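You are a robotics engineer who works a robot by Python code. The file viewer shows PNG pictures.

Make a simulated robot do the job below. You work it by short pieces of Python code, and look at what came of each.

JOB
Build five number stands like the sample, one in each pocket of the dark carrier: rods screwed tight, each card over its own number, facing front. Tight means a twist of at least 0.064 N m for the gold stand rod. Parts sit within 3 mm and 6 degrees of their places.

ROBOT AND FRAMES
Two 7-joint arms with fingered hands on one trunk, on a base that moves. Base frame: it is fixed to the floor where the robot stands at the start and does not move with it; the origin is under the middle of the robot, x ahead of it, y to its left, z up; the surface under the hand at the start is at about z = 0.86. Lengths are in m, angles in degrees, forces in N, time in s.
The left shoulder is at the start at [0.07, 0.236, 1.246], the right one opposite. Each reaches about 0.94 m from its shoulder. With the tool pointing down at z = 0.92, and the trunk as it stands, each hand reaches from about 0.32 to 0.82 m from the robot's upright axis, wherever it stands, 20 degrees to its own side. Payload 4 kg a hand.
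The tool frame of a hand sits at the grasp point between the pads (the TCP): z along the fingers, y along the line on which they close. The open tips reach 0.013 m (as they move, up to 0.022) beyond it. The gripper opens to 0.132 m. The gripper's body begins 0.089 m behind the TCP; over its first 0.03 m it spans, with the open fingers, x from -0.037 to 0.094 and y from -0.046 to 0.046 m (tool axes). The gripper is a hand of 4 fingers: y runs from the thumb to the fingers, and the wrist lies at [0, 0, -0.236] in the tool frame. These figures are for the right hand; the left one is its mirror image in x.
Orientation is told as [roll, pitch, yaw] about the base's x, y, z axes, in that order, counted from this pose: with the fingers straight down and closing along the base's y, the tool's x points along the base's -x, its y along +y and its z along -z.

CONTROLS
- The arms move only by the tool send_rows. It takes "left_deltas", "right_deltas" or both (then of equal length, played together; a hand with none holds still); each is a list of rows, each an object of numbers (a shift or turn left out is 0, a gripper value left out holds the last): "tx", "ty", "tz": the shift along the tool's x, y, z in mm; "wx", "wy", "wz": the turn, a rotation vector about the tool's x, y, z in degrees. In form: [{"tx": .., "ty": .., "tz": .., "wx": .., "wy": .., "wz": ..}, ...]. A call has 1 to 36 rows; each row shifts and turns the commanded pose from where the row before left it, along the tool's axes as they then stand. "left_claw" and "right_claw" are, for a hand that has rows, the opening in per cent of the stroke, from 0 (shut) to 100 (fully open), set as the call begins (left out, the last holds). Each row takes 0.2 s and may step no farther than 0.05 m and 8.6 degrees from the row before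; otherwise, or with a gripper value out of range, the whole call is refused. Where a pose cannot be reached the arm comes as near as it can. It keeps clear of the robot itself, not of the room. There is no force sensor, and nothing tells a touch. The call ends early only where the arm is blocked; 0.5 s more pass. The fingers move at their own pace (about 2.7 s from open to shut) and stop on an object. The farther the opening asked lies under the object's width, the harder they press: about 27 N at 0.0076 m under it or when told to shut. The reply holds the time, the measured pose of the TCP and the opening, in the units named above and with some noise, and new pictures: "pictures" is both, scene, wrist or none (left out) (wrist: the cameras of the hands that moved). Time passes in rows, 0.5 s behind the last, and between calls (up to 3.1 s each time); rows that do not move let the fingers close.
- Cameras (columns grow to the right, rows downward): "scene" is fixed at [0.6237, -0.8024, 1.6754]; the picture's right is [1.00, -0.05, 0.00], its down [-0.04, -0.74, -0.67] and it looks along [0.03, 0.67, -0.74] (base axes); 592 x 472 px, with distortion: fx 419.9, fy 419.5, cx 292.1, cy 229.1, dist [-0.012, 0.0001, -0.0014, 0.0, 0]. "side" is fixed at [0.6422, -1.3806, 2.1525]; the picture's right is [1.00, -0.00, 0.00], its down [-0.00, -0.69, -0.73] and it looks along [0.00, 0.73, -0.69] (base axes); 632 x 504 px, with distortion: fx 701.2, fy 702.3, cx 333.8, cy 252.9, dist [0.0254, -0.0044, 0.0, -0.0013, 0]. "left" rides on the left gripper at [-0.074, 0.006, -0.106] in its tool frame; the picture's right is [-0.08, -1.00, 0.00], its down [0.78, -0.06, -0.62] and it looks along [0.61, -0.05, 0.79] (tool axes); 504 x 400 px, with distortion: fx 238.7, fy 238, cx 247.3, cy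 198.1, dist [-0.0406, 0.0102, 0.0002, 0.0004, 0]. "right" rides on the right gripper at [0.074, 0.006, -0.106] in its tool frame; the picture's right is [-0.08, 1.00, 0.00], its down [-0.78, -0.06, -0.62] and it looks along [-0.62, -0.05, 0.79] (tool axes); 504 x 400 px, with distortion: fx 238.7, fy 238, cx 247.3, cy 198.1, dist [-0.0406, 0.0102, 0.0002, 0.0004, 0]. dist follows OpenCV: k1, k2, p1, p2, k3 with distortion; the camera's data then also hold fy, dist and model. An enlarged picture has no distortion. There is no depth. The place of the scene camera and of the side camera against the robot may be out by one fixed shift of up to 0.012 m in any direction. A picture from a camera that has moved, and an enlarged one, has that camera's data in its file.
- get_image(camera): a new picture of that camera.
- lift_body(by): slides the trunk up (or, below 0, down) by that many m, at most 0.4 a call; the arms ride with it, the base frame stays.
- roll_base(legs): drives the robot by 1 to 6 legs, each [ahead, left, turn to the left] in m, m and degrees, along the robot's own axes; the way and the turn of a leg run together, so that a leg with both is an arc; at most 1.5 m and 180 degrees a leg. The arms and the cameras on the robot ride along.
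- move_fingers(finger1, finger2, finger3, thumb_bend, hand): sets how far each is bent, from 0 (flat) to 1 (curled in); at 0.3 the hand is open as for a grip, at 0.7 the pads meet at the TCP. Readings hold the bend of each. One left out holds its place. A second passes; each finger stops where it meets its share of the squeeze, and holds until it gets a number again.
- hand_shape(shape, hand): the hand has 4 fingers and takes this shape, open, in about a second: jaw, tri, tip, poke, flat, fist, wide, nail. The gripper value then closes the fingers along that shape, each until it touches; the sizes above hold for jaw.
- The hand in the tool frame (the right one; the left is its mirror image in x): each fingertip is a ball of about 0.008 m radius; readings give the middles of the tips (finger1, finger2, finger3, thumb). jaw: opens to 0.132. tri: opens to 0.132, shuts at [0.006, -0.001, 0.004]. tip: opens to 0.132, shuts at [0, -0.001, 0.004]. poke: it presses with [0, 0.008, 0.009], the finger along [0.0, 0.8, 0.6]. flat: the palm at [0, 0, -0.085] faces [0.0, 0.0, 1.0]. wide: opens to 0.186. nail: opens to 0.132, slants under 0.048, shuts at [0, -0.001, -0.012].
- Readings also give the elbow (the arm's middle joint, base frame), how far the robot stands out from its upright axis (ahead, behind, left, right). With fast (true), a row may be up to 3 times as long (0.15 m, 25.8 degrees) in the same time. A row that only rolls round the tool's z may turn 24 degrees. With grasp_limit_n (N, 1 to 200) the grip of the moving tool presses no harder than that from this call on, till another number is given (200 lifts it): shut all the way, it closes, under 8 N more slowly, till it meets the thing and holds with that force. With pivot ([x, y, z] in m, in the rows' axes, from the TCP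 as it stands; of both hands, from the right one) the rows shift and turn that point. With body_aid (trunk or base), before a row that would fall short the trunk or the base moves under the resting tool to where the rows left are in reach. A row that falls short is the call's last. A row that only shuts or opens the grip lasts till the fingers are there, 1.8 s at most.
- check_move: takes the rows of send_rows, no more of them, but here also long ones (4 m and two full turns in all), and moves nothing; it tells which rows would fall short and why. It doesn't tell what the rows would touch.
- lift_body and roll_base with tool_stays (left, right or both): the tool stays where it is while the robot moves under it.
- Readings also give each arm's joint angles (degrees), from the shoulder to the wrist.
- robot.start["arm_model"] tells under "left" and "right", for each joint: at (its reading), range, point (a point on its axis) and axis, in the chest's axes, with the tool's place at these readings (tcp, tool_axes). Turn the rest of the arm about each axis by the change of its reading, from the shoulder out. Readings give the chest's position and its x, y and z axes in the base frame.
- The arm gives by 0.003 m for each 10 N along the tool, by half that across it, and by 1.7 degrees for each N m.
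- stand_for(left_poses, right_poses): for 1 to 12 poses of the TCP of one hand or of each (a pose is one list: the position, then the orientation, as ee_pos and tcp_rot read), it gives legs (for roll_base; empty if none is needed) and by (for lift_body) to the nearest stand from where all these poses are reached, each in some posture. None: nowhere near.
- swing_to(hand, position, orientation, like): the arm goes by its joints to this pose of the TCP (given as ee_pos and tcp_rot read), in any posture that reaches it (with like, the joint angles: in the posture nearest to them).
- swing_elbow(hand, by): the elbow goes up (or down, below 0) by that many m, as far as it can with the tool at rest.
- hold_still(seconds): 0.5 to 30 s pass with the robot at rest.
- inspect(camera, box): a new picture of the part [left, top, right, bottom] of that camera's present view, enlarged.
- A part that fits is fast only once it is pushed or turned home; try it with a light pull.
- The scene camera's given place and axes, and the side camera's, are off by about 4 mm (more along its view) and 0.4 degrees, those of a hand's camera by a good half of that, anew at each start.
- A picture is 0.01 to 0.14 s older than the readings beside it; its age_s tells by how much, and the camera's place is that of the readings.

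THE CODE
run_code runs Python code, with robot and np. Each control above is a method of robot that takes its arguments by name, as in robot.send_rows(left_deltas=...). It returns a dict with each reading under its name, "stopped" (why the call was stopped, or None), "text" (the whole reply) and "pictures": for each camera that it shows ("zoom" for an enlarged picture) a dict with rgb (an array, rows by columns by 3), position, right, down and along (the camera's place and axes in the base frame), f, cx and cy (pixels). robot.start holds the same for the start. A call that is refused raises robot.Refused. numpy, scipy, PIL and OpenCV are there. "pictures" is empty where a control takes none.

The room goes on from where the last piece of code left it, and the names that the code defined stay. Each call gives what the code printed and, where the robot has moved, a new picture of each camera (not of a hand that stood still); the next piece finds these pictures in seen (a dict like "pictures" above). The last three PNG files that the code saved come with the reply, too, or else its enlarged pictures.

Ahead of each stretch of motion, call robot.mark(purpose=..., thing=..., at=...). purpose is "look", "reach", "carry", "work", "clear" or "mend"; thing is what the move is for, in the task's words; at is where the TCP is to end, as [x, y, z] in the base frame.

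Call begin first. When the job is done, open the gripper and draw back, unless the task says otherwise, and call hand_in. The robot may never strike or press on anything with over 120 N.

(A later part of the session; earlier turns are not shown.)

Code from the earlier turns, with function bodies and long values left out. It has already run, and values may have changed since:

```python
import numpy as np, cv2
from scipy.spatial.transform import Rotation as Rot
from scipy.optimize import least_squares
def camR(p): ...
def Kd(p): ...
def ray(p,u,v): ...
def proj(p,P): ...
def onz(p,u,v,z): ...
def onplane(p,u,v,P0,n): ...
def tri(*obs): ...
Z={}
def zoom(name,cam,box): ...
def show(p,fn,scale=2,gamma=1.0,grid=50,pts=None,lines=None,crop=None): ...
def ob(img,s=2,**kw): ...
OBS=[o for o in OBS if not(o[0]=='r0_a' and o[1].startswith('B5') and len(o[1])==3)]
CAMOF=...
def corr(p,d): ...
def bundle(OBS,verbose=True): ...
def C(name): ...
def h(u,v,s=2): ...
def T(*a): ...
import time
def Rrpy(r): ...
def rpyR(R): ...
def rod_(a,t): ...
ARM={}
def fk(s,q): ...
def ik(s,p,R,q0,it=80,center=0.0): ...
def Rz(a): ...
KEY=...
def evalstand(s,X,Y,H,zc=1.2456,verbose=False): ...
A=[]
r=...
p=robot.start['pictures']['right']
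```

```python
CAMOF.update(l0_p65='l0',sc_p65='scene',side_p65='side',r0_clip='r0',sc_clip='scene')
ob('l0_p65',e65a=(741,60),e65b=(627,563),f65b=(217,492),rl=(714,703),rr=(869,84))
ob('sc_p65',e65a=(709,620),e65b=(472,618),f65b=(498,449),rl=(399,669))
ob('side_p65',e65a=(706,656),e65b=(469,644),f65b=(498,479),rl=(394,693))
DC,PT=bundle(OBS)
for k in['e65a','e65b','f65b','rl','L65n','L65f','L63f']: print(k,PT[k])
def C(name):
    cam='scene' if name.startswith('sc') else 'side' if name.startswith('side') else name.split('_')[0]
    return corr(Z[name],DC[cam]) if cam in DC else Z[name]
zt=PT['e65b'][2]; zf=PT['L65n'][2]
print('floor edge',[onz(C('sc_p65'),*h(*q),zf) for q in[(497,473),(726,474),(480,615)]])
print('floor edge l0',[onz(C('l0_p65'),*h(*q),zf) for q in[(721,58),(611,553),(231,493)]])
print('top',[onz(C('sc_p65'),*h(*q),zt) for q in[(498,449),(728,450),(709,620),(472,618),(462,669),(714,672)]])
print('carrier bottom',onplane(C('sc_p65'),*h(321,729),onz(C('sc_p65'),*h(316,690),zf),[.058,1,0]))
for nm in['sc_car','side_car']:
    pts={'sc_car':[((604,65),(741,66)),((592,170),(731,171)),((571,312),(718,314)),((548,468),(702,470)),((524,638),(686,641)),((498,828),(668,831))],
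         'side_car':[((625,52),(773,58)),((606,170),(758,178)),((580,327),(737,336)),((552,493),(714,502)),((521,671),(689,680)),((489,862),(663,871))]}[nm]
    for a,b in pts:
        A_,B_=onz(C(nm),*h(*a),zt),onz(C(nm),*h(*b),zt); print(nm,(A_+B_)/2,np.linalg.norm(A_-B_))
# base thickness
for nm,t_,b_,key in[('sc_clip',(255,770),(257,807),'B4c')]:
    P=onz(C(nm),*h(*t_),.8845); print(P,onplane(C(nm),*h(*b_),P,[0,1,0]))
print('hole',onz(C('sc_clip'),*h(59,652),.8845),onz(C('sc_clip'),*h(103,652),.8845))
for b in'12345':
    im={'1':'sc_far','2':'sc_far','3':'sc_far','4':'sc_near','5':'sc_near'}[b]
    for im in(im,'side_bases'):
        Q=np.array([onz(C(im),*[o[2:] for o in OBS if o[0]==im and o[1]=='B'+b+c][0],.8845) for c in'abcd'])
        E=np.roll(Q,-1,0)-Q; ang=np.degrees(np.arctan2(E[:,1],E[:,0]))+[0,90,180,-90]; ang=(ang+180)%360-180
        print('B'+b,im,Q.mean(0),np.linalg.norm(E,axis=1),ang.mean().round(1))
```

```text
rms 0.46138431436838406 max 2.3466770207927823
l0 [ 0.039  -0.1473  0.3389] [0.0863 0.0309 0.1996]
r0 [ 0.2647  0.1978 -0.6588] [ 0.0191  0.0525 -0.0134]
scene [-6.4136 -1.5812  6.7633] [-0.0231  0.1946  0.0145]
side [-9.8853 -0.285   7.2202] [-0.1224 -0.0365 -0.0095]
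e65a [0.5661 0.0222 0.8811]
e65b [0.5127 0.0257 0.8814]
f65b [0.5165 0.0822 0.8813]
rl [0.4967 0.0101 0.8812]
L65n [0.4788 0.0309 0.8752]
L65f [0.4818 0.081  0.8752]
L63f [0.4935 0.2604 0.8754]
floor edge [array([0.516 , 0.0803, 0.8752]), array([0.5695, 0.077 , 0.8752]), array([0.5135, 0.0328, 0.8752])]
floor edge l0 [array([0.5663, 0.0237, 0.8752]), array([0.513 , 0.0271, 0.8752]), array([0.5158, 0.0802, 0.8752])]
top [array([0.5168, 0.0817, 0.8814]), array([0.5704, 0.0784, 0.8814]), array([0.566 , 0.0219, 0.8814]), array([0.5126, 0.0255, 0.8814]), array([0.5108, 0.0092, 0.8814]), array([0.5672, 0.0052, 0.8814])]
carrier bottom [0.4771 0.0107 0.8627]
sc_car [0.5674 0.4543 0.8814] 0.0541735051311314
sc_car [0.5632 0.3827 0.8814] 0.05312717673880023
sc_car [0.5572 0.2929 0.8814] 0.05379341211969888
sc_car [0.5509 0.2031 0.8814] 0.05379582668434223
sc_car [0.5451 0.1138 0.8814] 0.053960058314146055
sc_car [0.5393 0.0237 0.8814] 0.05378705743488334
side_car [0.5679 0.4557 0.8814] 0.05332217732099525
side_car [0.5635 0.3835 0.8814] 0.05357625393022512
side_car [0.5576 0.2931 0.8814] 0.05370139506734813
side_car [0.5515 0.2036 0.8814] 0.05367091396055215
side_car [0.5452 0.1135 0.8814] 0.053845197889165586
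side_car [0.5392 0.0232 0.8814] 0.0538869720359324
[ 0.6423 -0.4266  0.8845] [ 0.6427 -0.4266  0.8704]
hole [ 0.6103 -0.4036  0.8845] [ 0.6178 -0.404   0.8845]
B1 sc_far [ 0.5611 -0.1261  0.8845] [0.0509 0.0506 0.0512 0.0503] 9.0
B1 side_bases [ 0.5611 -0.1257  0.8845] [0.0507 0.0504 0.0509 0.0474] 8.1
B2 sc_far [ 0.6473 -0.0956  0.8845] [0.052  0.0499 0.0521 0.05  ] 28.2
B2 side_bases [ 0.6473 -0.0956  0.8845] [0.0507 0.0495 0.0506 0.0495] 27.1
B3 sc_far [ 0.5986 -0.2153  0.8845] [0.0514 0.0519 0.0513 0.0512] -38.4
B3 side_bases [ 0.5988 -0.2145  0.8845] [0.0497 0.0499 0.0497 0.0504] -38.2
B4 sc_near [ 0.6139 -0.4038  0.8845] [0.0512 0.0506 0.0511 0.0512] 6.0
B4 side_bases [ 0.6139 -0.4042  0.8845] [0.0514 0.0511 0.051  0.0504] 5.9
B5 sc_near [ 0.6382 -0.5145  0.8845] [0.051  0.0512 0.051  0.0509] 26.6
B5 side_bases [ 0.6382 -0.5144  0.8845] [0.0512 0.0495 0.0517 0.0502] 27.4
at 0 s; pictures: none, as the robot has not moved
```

```python
from scipy.optimize import minimize
def postures(s,P,X,Y,H,zc,n=14):
    m=ARM[s]; lo,hi=m['rg'].T; p=Rz(-H)@(np.array(P)-[X,Y,zc]); res=[]
    for j3 in np.linspace(-145,-55,7):
        def f(v):
            q=np.r_[v[0],v[1],j3,v[2],v[3],v[4],0]; x,R,_,_=fk(s,q); return np.r_[x-p,.3*(R[:,2]-[0,0,-1])]
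        idx=[0,1,3,4,5]
        r=least_squares(f,[100,30,70,-50,40],bounds=(lo[idx]+1,hi[idx]-1))
        if np.linalg.norm(r.fun)<5e-4:
            v=r.x; q=np.r_[v[0],v[1],j3,v[2],v[3],v[4],0]; x,R,Pj,_=fk(s,q); W=Pj@Rz(H).T+[X,Y,zc]; Rw=Rz(H)@R
            res.append((np.minimum(q-lo,hi-q)[:6].min(),q,W[3],W[4],np.degrees(np.arctan2(-Rw[0,1],Rw[1,1]))%360))
    return res
for k in['R5','R5up','R1','B1','P65r','P65c','P61r']:
    P=KEY.get(k,(.565,.411,1.0))
    for mg,q,e,j5,yw in postures('left',P,.14,-.3615,-25,1.2456)[::2]: print(k,int(mg),q.round(),e.round(2),j5.round(2),'yaw at J7=0',round(yw))
```

```text
R1 2 [ 127.   47. -145.   78.  -70.   29.    0.] [ 0.6  -0.05  1.38] [ 0.82 -0.2   1.31] yaw at J7=0 131
B1 1 [ 103.   93. -115.  139.  -82.  -10.    0.] [0.46 0.13 1.24] [ 0.57 -0.12  1.19] yaw at J7=0 109
B1 3 [ 72.  92. -85. 139. -81.  -9.   0.] [0.46 0.13 1.24] [ 0.57 -0.12  1.19] yaw at J7=0 109
B1 4 [ 41.  93. -55. 140. -79.  -9.   0.] [0.46 0.13 1.25] [ 0.57 -0.12  1.19] yaw at J7=0 109
P61r 30 [ -10.  117. -100.   55.   36.   57.    0.] [0.45 0.11 1.37] [0.51 0.37 1.28] yaw at J7=0 128
P61r 10 [ 21. 107. -70.  35. -74.  48.   0.] [0.43 0.14 1.32] [0.6  0.36 1.29] yaw at J7=0 216
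at 0 s; pictures: none, as the robot has not moved
```

```python
robot.mark(purpose='reach',thing='black base',at=[0.576,-0.468,1.115])
r=robot.roll_base(legs=[[0.1817,-0.3072,-25]])
print(r['text'])
```

```text
clock: 2.9
left_ee_pos: [0.5743, -0.4671, 1.1135]
left_tcp_rot: [0.2, 0.2, -25.1]
left_finger_gap: 0.1319
left_shape: jaw
left_bend: [0.3, 0.3, 0.3, 0.3]
left_fingertips: [[-0.023, 0.0739, 0.0054], [-0.0001, 0.0741, 0.0045], [0.0228, 0.0746, 0.0049], [0.0001, -0.0758, 0.0044]]
left_joint angles: [124.6, 22.5, -102.0, 104.8, -83.7, 31.2, -99.4]
left_elbow: [0.5654, -0.1741, 1.4305]
right_ee_pos: [0.3385, -0.8592, 1.1187]
right_tcp_rot: [0.2, 0.0, -25.1]
right_finger_gap: 0.1317
right_shape: jaw
right_bend: [0.3, 0.3, 0.3, 0.3]
right_fingertips: [[0.0229, 0.0735, 0.0055], [-0.0004, 0.0739, 0.0052], [-0.0223, 0.0744, 0.0042], [0.0002, -0.0745, 0.004]]
right_joint angles: [-14.1, 131.1, 23.2, 117.5, -72.7, 36.6, 47.0]
right_elbow: [0.0411, -0.8421, 1.4683]
trunk travel left (down, up): [-0.725, 0.215]
robot x, y, heading: [0.1062, -0.3369, -24.9]
stands out: [0.579, 0.288, 0.404, 0.576]
chest position: [0.1099, -0.3383, 1.2447]
chest axes: [[0.906, -0.4233, -0.0032], [0.4233, 0.906, 0.0013], [0.0023, -0.0025, 1.0]]
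at 3 s; pictures: scene, right, left, side
```

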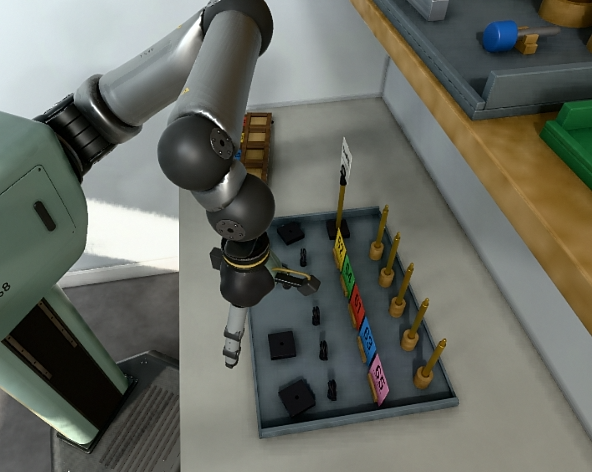

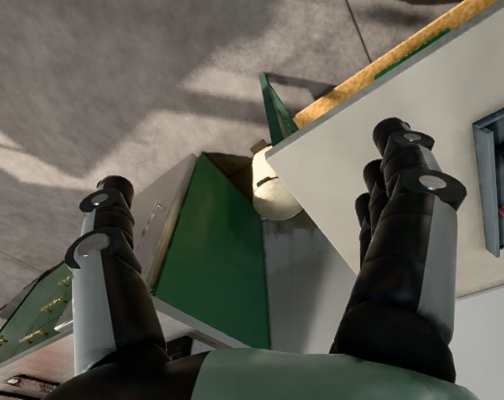

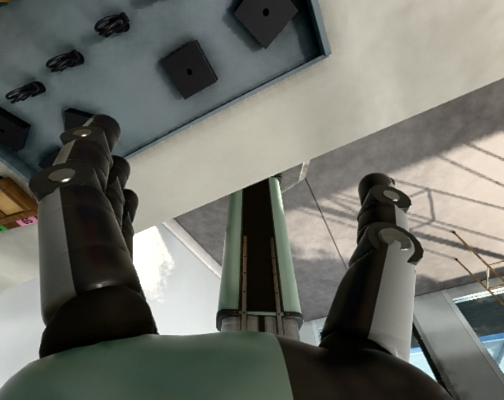

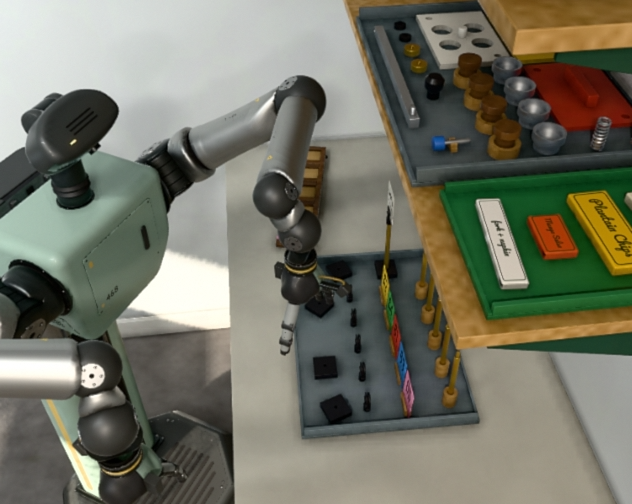

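```python
LAST=r
p=seen['right']
print('leg foot',onz(p,262,75,0))
n=np.array([np.cos(np.radians(7)),np.sin(np.radians(7)),0])
F=onz(p,262,75,0)
for u,v in[(294,118),(468,0)]: print('lower shelf edge',onplane(p,u,v,F+0.0*n,n),onplane(p,u,v,F+0.02*n,n))
show(zoom('l1_a','left',[130,0,340,110]),'a.png',gamma=.6)
show(zoom('l1_b','left',[0,0,150,150]),'b.png',gamma=.55)
show(zoom('r1_a','right',[240,0,480,190]),'c.png',gamma=.7)
```

```text
leg foot [ 0.5019 -0.8711  0.    ]
lower shelf edge [ 0.4959 -0.8222  0.6709] [ 0.516  -0.8221  0.6206]
lower shelf edge [ 0.4502 -0.4505  0.662 ] [ 0.4662 -0.4167  0.6109]
at 3 s; pictures: a.png, b.png, c.png
```

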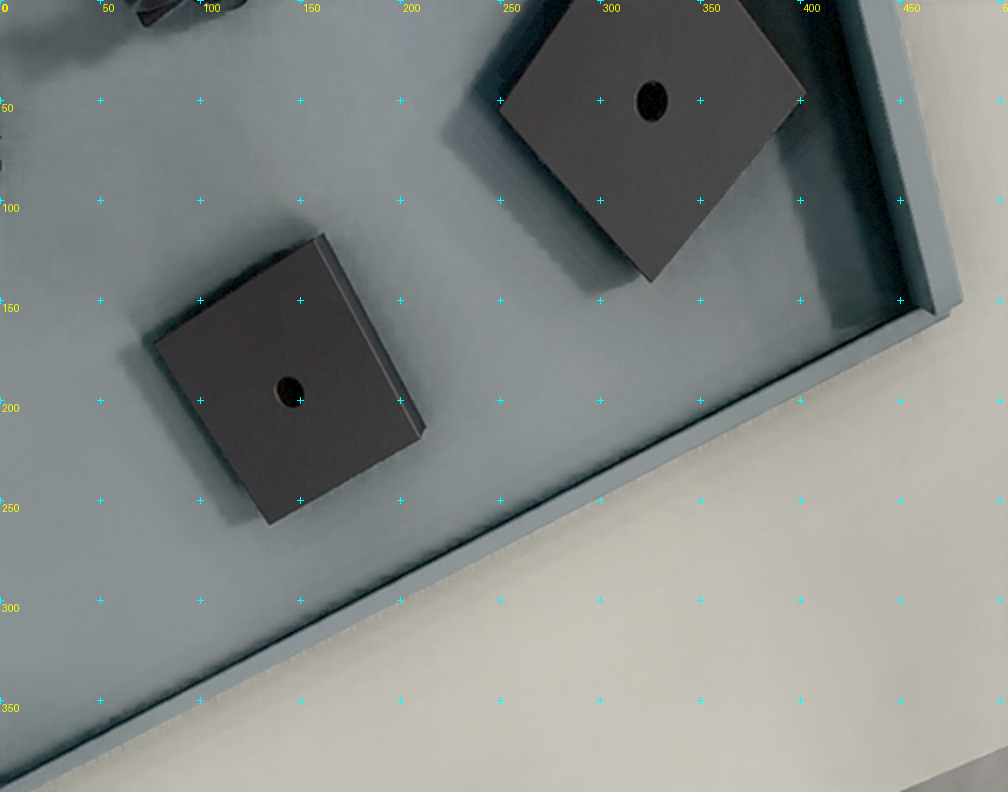

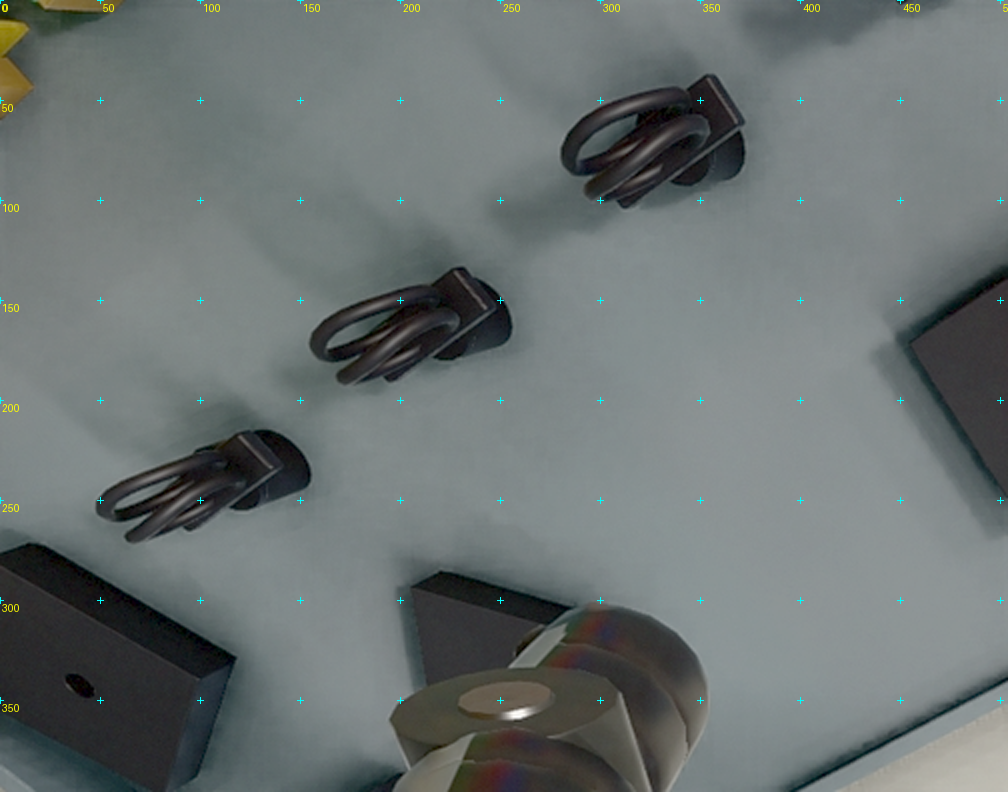

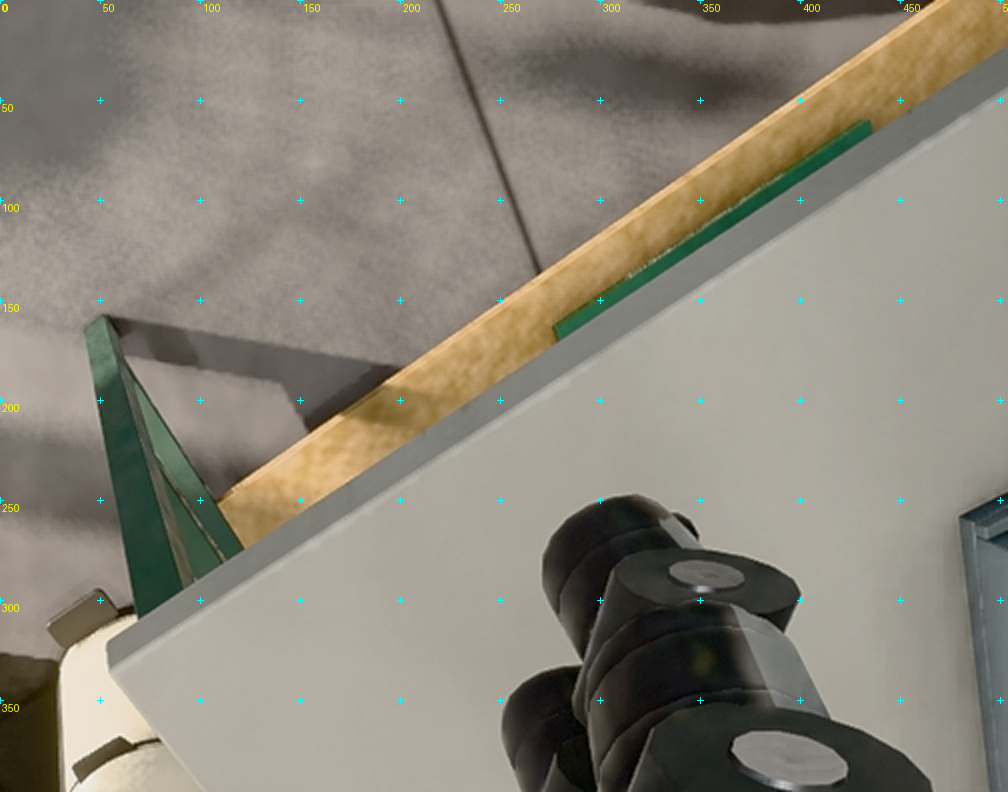

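```python
CAMOF.update(l1_a='l1',l1_b='l1')
ob('l1_a',B4=(290,392),B5=(652,101),B4b=(154,344),B4a=(270,524),B4d=(420,437),B4c=(316,237),B5a=(500,109),B5d=(806,93))
OBS=[o for o in OBS if not(o[0]=='l1_a' and o[1] in('B5a','B5d'))]
ob('l1_b',B2=(80,686))
DC,PT=bundle(OBS)
for k in['B1','B2','B3','B4','B5','e65b','L65n','R5','R2']: print(k,PT[k])
print([onz(C('l1_a'),*h(*q),.8845) for q in[(500,109),(651,282),(806,93)]])
print('near wall',[onz(C('l1_a'),*h(*q),.8705) for q in[(835,0),(918,308)]],[onz(C('l1_a'),*h(*q),.89) for q in[(866,0),(935,313)]])
# ---- motion helpers
CMD={'p':np.array(LAST['left_ee_pos']),'R':Rrpy([0.2,0.1,-25.0])}
LOG=[]
def meas(r=None):
    r=r or LAST; return np.array(r['left_ee_pos']),Rrpy(r['left_tcp_rot'])
def yawof(R): return np.degrees(np.arctan2(-R[0,1],R[1,1]))
def torows(poses,p=None,R=None):
    p=CMD['p'] if p is None else p; R=CMD['R'] if R is None else R; rows=[]
    for p2,R2 in poses:
        t=R.T@(np.array(p2)-p)*1000; w=np.degrees(Rot.from_matrix(R.T@R2).as_rotvec())
        rows.append(dict(zip(['tx','ty','tz','wx','wy','wz'],[round(float(x),3) for x in np.r_[t,w]]))); p,R=np.array(p2),R2
    return rows
def spline(way,vmax=.042,wmax=8.0,acc=.014,blend=.05,vend=None):
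    """way: list of (pos, yaw[,Rtilt]) starting at the commanded pose; rounded corners, eased speed. returns poses"""
    y0=yawof(CMD['R']); first=way[0][1]
    y0=CMD.get('yaw',y0)
    tilt0=Rot.from_matrix(CMD['R']@Rrpy([0,0,y0]).T).as_rotvec()
    W=[np.r_[CMD['p'],y0,tilt0]]+[np.r_[w[0],w[1],(np.radians(w[2]) if len(w)>2 else np.zeros(3))] for w in way]
    W=np.array(W,float); kw=vmax/wmax
    def dist(a,b): 
        d=b-a; return max(np.linalg.norm(d[:3]),kw*np.hypot(d[3],np.degrees(np.linalg.norm(d[4:]))))
    pts=[W[0]]
    for i in range(1,len(W)-1):
        a,b,c=W[i-1],W[i],W[i+1]; la,lc=dist(a,b),dist(b,c)
        s=b+(a-b)*min(.5,blend/max(la,1e-9)); e=b+(c-b)*min(.5,blend/max(lc,1e-9))
        for t in np.linspace(0,1,12): pts.append((1-t)**2*s+2*t*(1-t)*b+t*t*e)
    pts.append(W[-1]); pts=np.array(pts)
    S=np.r_[0,np.cumsum([dist(a,b) for a,b in zip(pts[:-1],pts[1:])])]; L=S[-1]
    n=1
    while True:
        k=np.arange(n); v=np.minimum(vmax,np.minimum(acc*(k+1),(vend or acc*.7)+acc*(n-1-k)))
        if v.sum()>=L: break
        n+=1
    s=np.cumsum(v)/v.sum()*L
    out=[]
    for si in s:
        x=np.array([np.interp(si,S,pts[:,j]) for j in range(7)])
        out.append((x[:3],Rot.from_rotvec(x[4:]).as_matrix()@Rrpy([0,0,x[3]])))
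    return out
def status(r=None):
    r=r or LAST; p,R=meas(r)
    print('t',r['clock'],'pos',p,'rot',r['left_tcp_rot'],'err mm',((p-CMD['p'])*1000).round(1),'deg',np.degrees(Rot.from_matrix(R@CMD['R'].T).as_rotvec()).round(2),
          'gap',r['left_finger_gap'],'\n  q',r['left_joint angles'],'elbow',r['left_elbow'],'chest z',r['chest position'][2],'stopped',r['stopped'])
def play(poses,yaw=None,claw=None,limit=None,quiet=False,**kw):
    global LAST
    for i in range(0,len(poses),36):
        part=poses[i:i+36]; a=dict(left_deltas=torows(part),**kw)
        if claw is not None and i==0: a['left_claw']=float(claw)
        if limit is not None and i==0: a['grasp_limit_n']=limit
        LAST=robot.send_rows(**a)
        CMD['p'],CMD['R']=np.array(part[-1][0]),part[-1][1]
        LOG.append((dict(CMD),LAST))
        if LAST['stopped']:
            print('STOPPED',LAST['text']); raise RuntimeError('stopped')
    if yaw is not None: CMD['yaw']=yaw
    if not quiet: status()
    return LAST
def go(*way,claw=None,limit=None,check=True,quiet=False,**kw):
    poses=spline(way,**kw)
    if check:
        c=robot.check_move(left_deltas=torows(poses[:36]))
        if 'every row is in reach' not in c['text']:
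            print(c['text']); raise RuntimeError('not in reach')
    return play(poses,yaw=way[-1][1],claw=claw,limit=limit,quiet=quiet)
def chk(*way,**kw):
    poses=spline(way,**kw); k=int(np.ceil(len(poses)/36)); poses=poses[::-1][::k][::-1]
    return len(poses),robot.check_move(left_deltas=torows(poses))['text'].split('\nleft fingertips')[0]
CMD['yaw']=-25.
CY=-3.8
PK={n:np.array([.5414,.0519,0])+Rz(CY)@[0,.0900*(65-n),0] for n in range(61,66)}
print(PK)
print(chk(([.6139,-.404,.95],96)))
print(chk(([.6139,-.404,.95],96),([.6139,-.404,.87],96),([.6139,-.404,.94],96),([.60,-.1,.95],130),([.565,.411,.94],176),([.565,.411,.87],176)))
print(chk(([.6139,-.404,.95],96),([.6139,-.404,.87],96),([.6139,-.404,.94],96),([.60,-.1,.95],170),([.565,.411,.94],266),([.565,.411,.87],266)))
for k in['R1','R5']: print(k,chk(([KEY[k][0],KEY[k][1],1.1],100),(KEY[k],100)))
for P in[(.869,-.33,1.0),(.877,-.41,1.0),(.795,-.5,.93)]: print(P,chk(([P[0],P[1],1.08],100),(P,100)))
```

```text
rms 0.46752307006113497 max 2.310245723056994
l0 [ 0.0601 -0.0767  0.3184] [0.0927 0.0291 0.2164]
l1 [-0.1573 -0.2679  0.0372] [ 0.0277  0.0077 -0.0452]
r0 [ 0.4023  0.3591 -0.6873] [0.0218 0.048  0.0226]
scene [-6.2002 -0.9346  6.8921] [-0.0429  0.1866  0.0352]
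side [-9.4367  0.5548  7.5721] [-0.1435 -0.0393  0.0099]
B1 [ 0.5611 -0.1252  0.8844]
B2 [ 0.6474 -0.089   0.878 ]
B3 [ 0.5984 -0.2142  0.884 ]
B4 [ 0.6139 -0.4028  0.884 ]
B5 [ 0.6382 -0.5137  0.8839]
e65b [0.5127 0.0258 0.8814]
L65n [0.4789 0.031  0.8752]
R5 [ 0.8853 -0.4885  1.0401]
R2 [ 0.861  -0.2502  1.0411]
[array([ 0.6495, -0.4794,  0.8845]), array([ 0.6037, -0.5023,  0.8845]), array([ 0.6269, -0.548 ,  0.8845])]
near wall [array([ 0.6406, -0.5605,  0.8705]), array([ 0.571 , -0.5684,  0.8705])] [array([ 0.6383, -0.5633,  0.89  ]), array([ 0.5724, -0.5682,  0.89  ])]
{61: array([0.5653, 0.4111, 0.    ]), 62: array([0.5593, 0.3213, 0.    ]), 63: array([0.5533, 0.2315, 0.    ]), 64: array([0.5474, 0.1417, 0.    ]), 65: array([0.5414, 0.0519, 0.    ])}
(18, 'every row is in reach')
(21, 'left hand would fall short: row 14, 15, 16, 17, 18, 19, 20, 21 (row 14: joint 3, 5 at its end (1 is at the shoulder); short by 0.07 m and 7.0 degrees; another posture of the arm reaches the last pose; with body_aid the robot looks for a place from which the rows are in reach)')
(21, 'left hand would fall short: row 14, 15, 16, 17, 18, 19, 20, 21 (row 14: joint 3, 5 at its end (1 is at the shoulder); short by 0.058 m and 12.0 degrees; another posture of the arm reaches the last pose; with body_aid the robot looks for a place from which the rows are in reach)')
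R1 (20, 'every row is in reach')
R5 (20, 'left hand would fall short: row 14, 15, 16, 17 (row 14: joint 3 at its end (1 is at the shoulder); short by 0.023 m and 8.0 degrees; another posture of the arm reaches the last pose; with body_aid the robot looks for a place from which the rows are in reach)')
(0.869, -0.33, 1.0) (20, 'every row is in reach')
(0.877, -0.41, 1.0) (20, 'left hand would fall short: row 16, 17 (row 16: joint 3 at its end (1 is at the shoulder); short by 0.009 m and 3.0 degrees; another posture of the arm reaches the last pose; with body_aid the robot looks for a place from which the rows are in reach)')
(0.795, -0.5, 0.93) (21, 'every row is in reach')
at 3 s; pictures: scene, side
```

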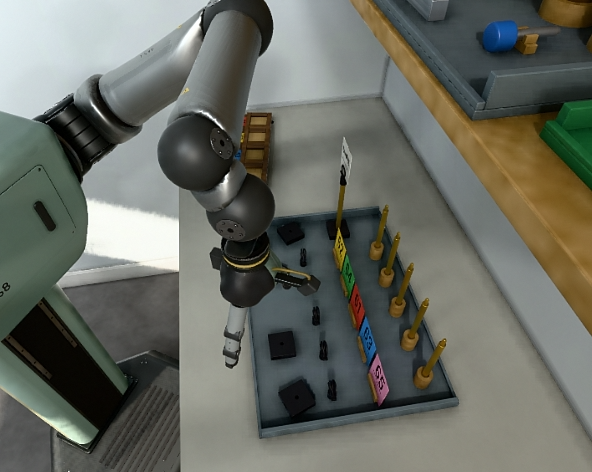

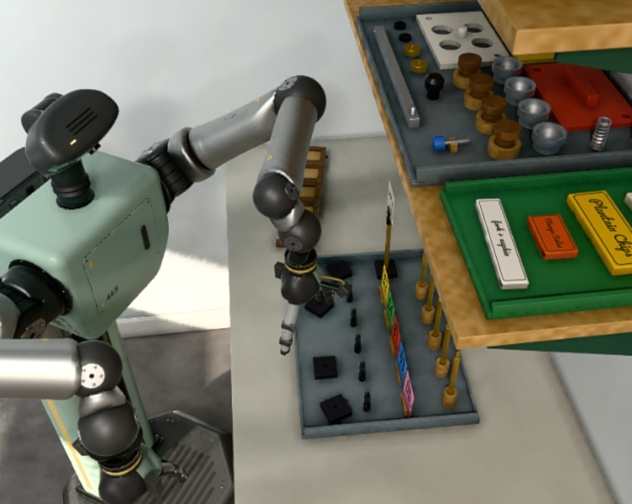

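```python
def stand_now():
    ax=np.array(LAST['chest axes']); return np.array(LAST['chest position']),np.degrees(np.arctan2(ax[0,1],ax[0,0]))
def vchk(Sx,Sy,H,zc,way,full=False):
    c0,H0=stand_now(); c=np.array([Sx,Sy,zc])-Rz(H)@[.0662,.2367,0]
    poses=[]; py=CMD['yaw']
    for P,yw in way:
        p=Rz(H0-H)@(np.array(P)-c)+c0; y=yw+H0-H
        n=int(abs(y-py)//150)+1; pp=poses[-1][0] if poses else CMD['p']
        for k in range(1,n+1): poses.append((pp+(p-pp)*k/n,Rrpy([0,0,py+(y-py)*k/n])))
        py=y
    try: t=robot.check_move(left_deltas=torows(poses))['text'].split('\nleft fingertips')[0]
    except robot.Refused as e: return 'refused '+str(e)
    return t if full else ('OK' if 'every row' in t else t.replace('left hand would fall short: ','').replace(' (1 is at the shoulder)','').split('; another')[0].split('; with')[0][:110])
print(stand_now())
t=time.time()
def basecycle(n): return [((.614,-.404,.95),96),((.614,-.404,.87),96),((.60,-.1,.95),130),((*PK[n][:2],.94),176),((*PK[n][:2],.87),176),((.6,-.1,.95),130),((.638,-.514,.95),117),((.638,-.514,.87),117)]
for H in(-25,-10,5):
  for zc in(1.245,1.32,1.40):
    print(H,zc,vchk(.27,-.15,H,zc,basecycle(61)))
print(time.time()-t)
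```

```text
(array([ 0.1099, -0.3383,  1.2447]), np.float64(-25.042853468491113))
-25 1.245 row 3, 4, 5, 6 (row 3: joint 3, 5 at its end; short by 0.02 m and 2.0 degrees
-25 1.32 OK
-25 1.4 OK
-10 1.245 row 4, 5, 6 (row 4: joint 3, 5 at its end; short by 0.437 m and 40.0 degrees
-10 1.32 OK
-10 1.4 OK
5 1.245 row 4 (row 4: joint 3, 5 at its end; short by 0.267 m and 24.0 degrees
5 1.32 OK
5 1.4 OK
3.789647340774536
at 3 s; pictures: scene, side
```

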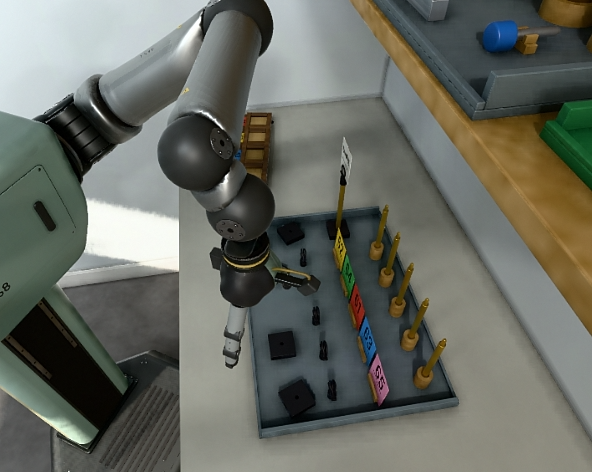

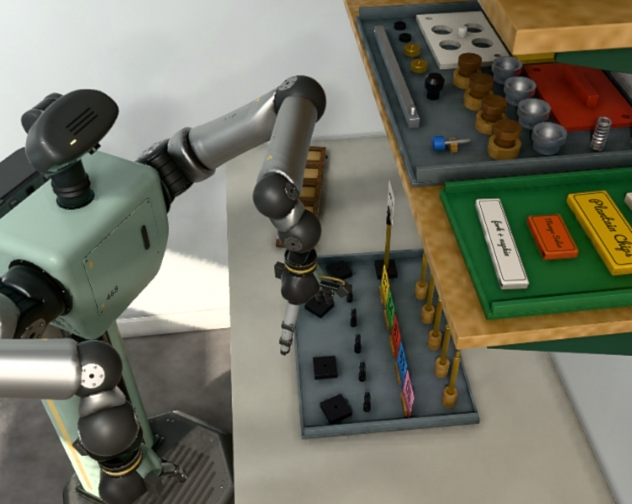

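```python
RODS={i:np.array([.8533,-.171,0])+(i-1)*np.array([.008,-.0794,0]) for i in range(1,6)}
def rodcycle(i,n,i2=None):
    R=RODS[i]; R2=RODS[i2 or i]
    return [((.7,-.35,1.08),100),((R[0],R[1],1.08),100),((R[0],R[1],1.0),100),((R[0],R[1],1.09),100),((.72,R[1]-.03,1.09),110),((.64,-.1,1.08),130),((.64,PK[n][1],1.06),176),((*PK[n][:2],1.01),176),((*PK[n][:2],1.09),176),((.63,-.1,1.09),130),((R2[0],R2[1],1.08),100),((R2[0],R2[1],1.0),100)]
def cardcycle(y,n):
    x=.779-(y+.34)*.101
    return [((x,y,1.0),96),((x,y,.93),96),((x,y,1.0),96),((.65,-.2,1.12),96),((.62,0,1.17),90),((*PK[n][:2],1.17),86),((*PK[n][:2],1.13),86),((*PK[n][:2],1.18),86),((.62,0,1.17),90),((.65,-.2,1.12),96),((x,y,.95),96)]
for H in(-25,-5):
  for zc in(1.34,1.40,1.455):
    print('---',H,zc)
    print('base61',vchk(.27,-.15,H,zc,basecycle(61)))
    print('rod1-61',vchk(.27,-.15,H,zc,rodcycle(1,61,2)))
    print('rod3-63',vchk(.27,-.15,H,zc,rodcycle(3,63,4)))
    print('rod5-65',vchk(.27,-.15,H,zc,rodcycle(5,65)))
    print('card61',vchk(.27,-.15,H,zc,cardcycle(-.34,61)))
    print('card65',vchk(.27,-.15,H,zc,cardcycle(-.5,65)))
```

```text
--- -25 1.34
base61 OK
rod1-61 row 6, 7, 8, 9, 10 (row 6: joint 3, 5 at its end; short by 0.018 m and 3.0 degrees
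rod3-63 row 6, 7, 8, 9, 10, 11, 12 (row 6: joint 3, 5 at its end; short by 0.018 m and 1.0 degrees
rod5-65 row 2, 3, 4, 5, 6, 7, 8, 9, 10, 11, 12 (row 2: joint 3 at its end; short by 0.047 m and 0.0 degrees
card61 row 5, 6, 7, 8, 9, 10 (row 5: joint 3, 5 at its end; short by 0.148 m and 5.0 degrees
card65 row 5, 6, 7, 8, 9, 10 (row 5: joint 3, 5 at its end; short by 0.15 m and 5.0 degrees
--- -25 1.4
base61 OK
rod1-61 row 7, 8, 9, 10 (row 7: joint 3, 5 at its end; short by 0.493 m and 44.0 degrees
rod3-63 row 7, 8, 9, 10, 11, 12 (row 7: joint 3, 5 at its end; short by 0.313 m and 43.0 degrees
rod5-65 row 2, 3, 4, 5, 7, 8, 9, 10, 11, 12 (row 2: joint 3 at its end; short by 0.043 m and 0.0 degrees; the last pos
card61 row 5, 6, 7, 8, 9, 10 (row 5: joint 3, 5 at its end; short by 0.128 m and 3.0 degrees
card65 row 5, 6, 7, 8, 9, 10 (row 5: joint 3, 5 at its end; short by 0.126 m and 3.0 degrees
--- -25 1.455
base61 row 5 (row 5: the arm is stretched; short by 0.025 m and 0.0 degrees
rod1-61 OK
rod3-63 row 11, 12 (row 11: joint 3 at its end; short by 0.007 m and 1.0 degrees
rod5-65 row 2, 3, 4, 5, 11, 12 (row 2: joint 3 at its end; short by 0.046 m and 0.0 degrees; the last pose is in reach
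card61 row 5, 6, 7, 8, 9, 10 (row 5: joint 3, 5 at its end; short by 0.101 m and 2.0 degrees
card65 row 2, 5, 6, 7, 8, 9, 10 (row 2: joint 3 at its end; short by 0.021 m and 0.0 degrees
--- -5 1.34
base61 OK
rod1-61 row 7, 8, 9, 10 (row 7: joint 3, 5 at its end; short by 0.356 m and 32.0 degrees
rod3-63 row 7, 8, 9, 10 (row 7: joint 3, 5 at its end; short by 0.17 m and 24.0 degrees
rod5-65 row 2, 3, 4, 5, 8, 9, 10, 11, 12 (row 2: joint 3 at its end; short by 0.04 m and 0.0 degrees
card61 row 5, 6, 7, 8, 9 (row 5: joint 3, 5 at its end; short by 0.022 m and 1.0 degrees
card65 row 5, 6, 7, 8, 9 (row 5: joint 3, 5 at its end; short by 0.024 m and 1.0 degrees
--- -5 1.4
base61 OK
rod1-61 row 7, 10, 11 (row 7: joint 3 at its end; short by 0.019 m and 2.0 degrees
rod3-63 row 11, 12 (row 11: joint 1, 2 at its end; short by 0.238 m and 18.0 degrees
rod5-65 row 2, 3, 4, 5, 11, 12 (row 2: joint 3 at its end; short by 0.04 m and 0.0 degrees; the last pose is in reach 
card61 row 6, 7, 8, 9 (row 6: joint 3, 5 at its end; short by 0.417 m and 4.0 degrees
card65 row 6, 7, 8, 9 (row 6: joint 3, 5 at its end; short by 0.093 m and 4.0 degrees
--- -5 1.455
base61 row 5 (row 5: the arm is stretched; short by 0.03 m and 0.0 degrees
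rod1-61 row 7 (row 7: joint 3 at its end; short by 0.01 m and 1.0 degrees
rod3-63 row 12 (row 12: joint 3 at its end; short by 0.082 m and 0.0 degrees
rod5-65 row 2, 3, 4, 5, 11, 12 (row 2: joint 3 at its end; short by 0.044 m and 0.0 degrees; the last pose is in reach
card61 row 6, 7, 8, 9 (row 6: joint 3, 5 at its end; short by 0.382 m and 4.0 degrees
card65 row 2, 6, 7, 8, 9, 11 (row 2: joint 2, 3 at its end; short by 0.035 m and 0.0 degrees
at 3 s; pictures: scene, side
```

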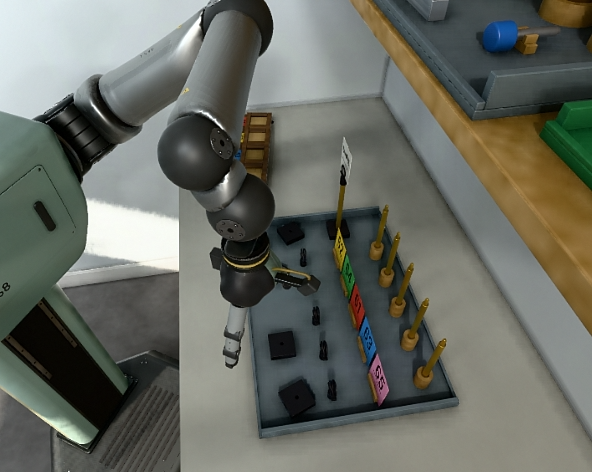

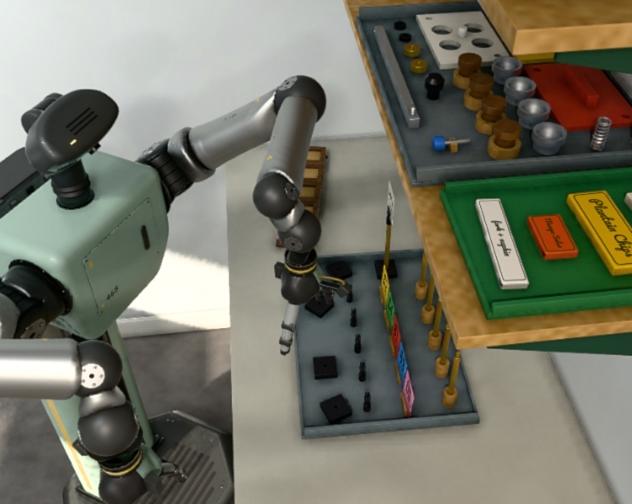

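```python
for n in(61,63,65): print(n,vchk(.27,-.15,-25,1.36,basecycle(n)))
BASE={1:(.5611,-.1255,8.6),2:(.6473,-.0950,27.7),3:(.5986,-.2146,-38.3),4:(.6139,-.4032,6.0),5:(.6382,-.5139,26.8)}
robot.mark(purpose='reach',thing='black base',at=[.6139,-.4032,.93])
LAST=robot.lift_body(by=0.115,tool_stays='left'); status()
CMD['p'],CMD['R']=meas()
go(([.6139,-.4032,.93],96),claw=48)
print(LAST['left_fingertips'],LAST['left_bend'])
```

```text
61 OK
63 OK
65 OK
t 5.3 pos [ 0.574  -0.467   1.1131] rot [0.1, 0.2, -25.0] err mm [-0.3  0.1 -0.4] deg [-0.05  0.13  0.  ] gap 0.1319 
  q [113.4, 22.8, -107.3, 109.2, -75.6, 17.7, -94.6] elbow [0.596, -0.1853, 1.4862] chest z 1.3595 stopped None
t 10.2 pos [ 0.6146 -0.4024  0.9297] rot [0.0, -0.1, 96.2] err mm [ 0.7  0.8 -0.3] deg [0.1  0.01 0.2 ] gap 0.0632 
  q [91.4, 31.2, -114.3, 103.0, -66.7, -4.1, 11.9] elbow [0.6186, -0.1442, 1.3608] chest z 1.3628 stopped None
[[-0.0228, 0.0392, 0.0049], [0.0001, 0.0392, 0.0052], [0.0221, 0.0387, 0.006], [0.0007, -0.0422, 0.0023]] [0.51, 0.51, 0.51, 0.51]
at 10 s; pictures: scene, right, left, side
```

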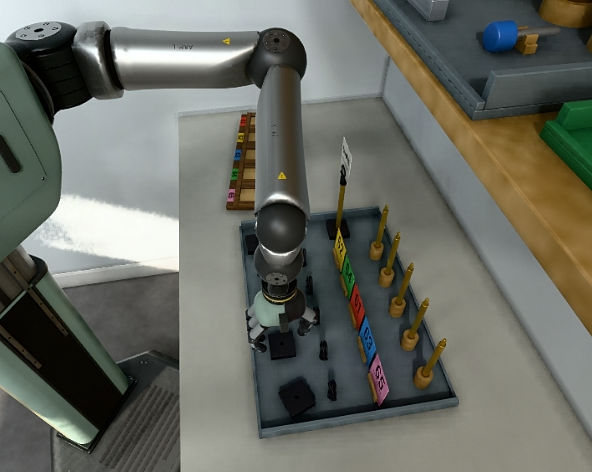

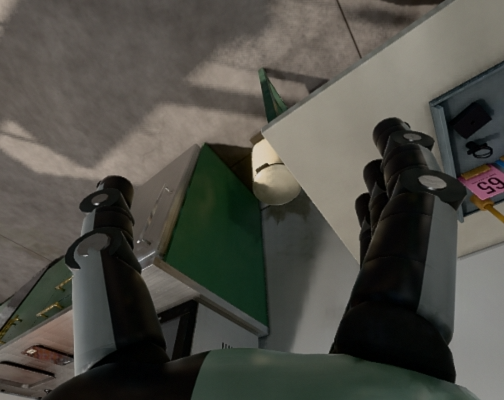

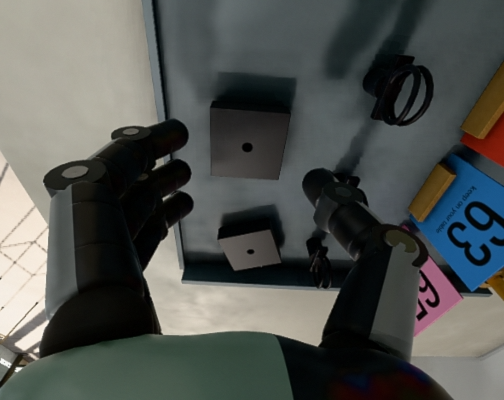

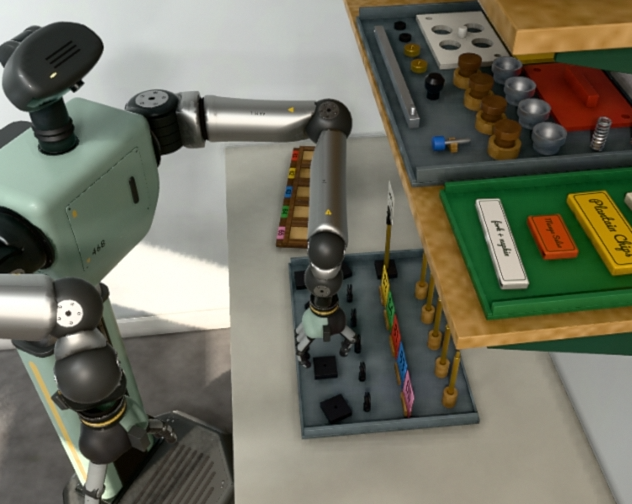

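```python
pm,Rm=meas()
def tool2w(v,p=None,R=None):
    p=pm if p is None else p; R=Rm if R is None else R
    return p+np.atleast_2d(v)@R.T
zoom('side_h','side',[285,300,390,385])
L=[tool2w([[0,y,-.1],[0,y,.02]]) for y in(-.08,-.06,-.04,0,.04,.06,.08)]+[tool2w([[0,-.08,z],[0,.08,z]]) for z in(-.08,-.06,-.04,-.02,0,.02)]
show(C('side_h'),'a.png',gamma=.6,lines=L,grid=0)
show(zoom('l2_a','left',[150,70,350,230]),'b.png',gamma=.6)
show(zoom('l2_b','left',[340,40,450,140]),'c.png',gamma=.5)
```

```text
at 10 s; pictures: a.png, b.png, c.png
```

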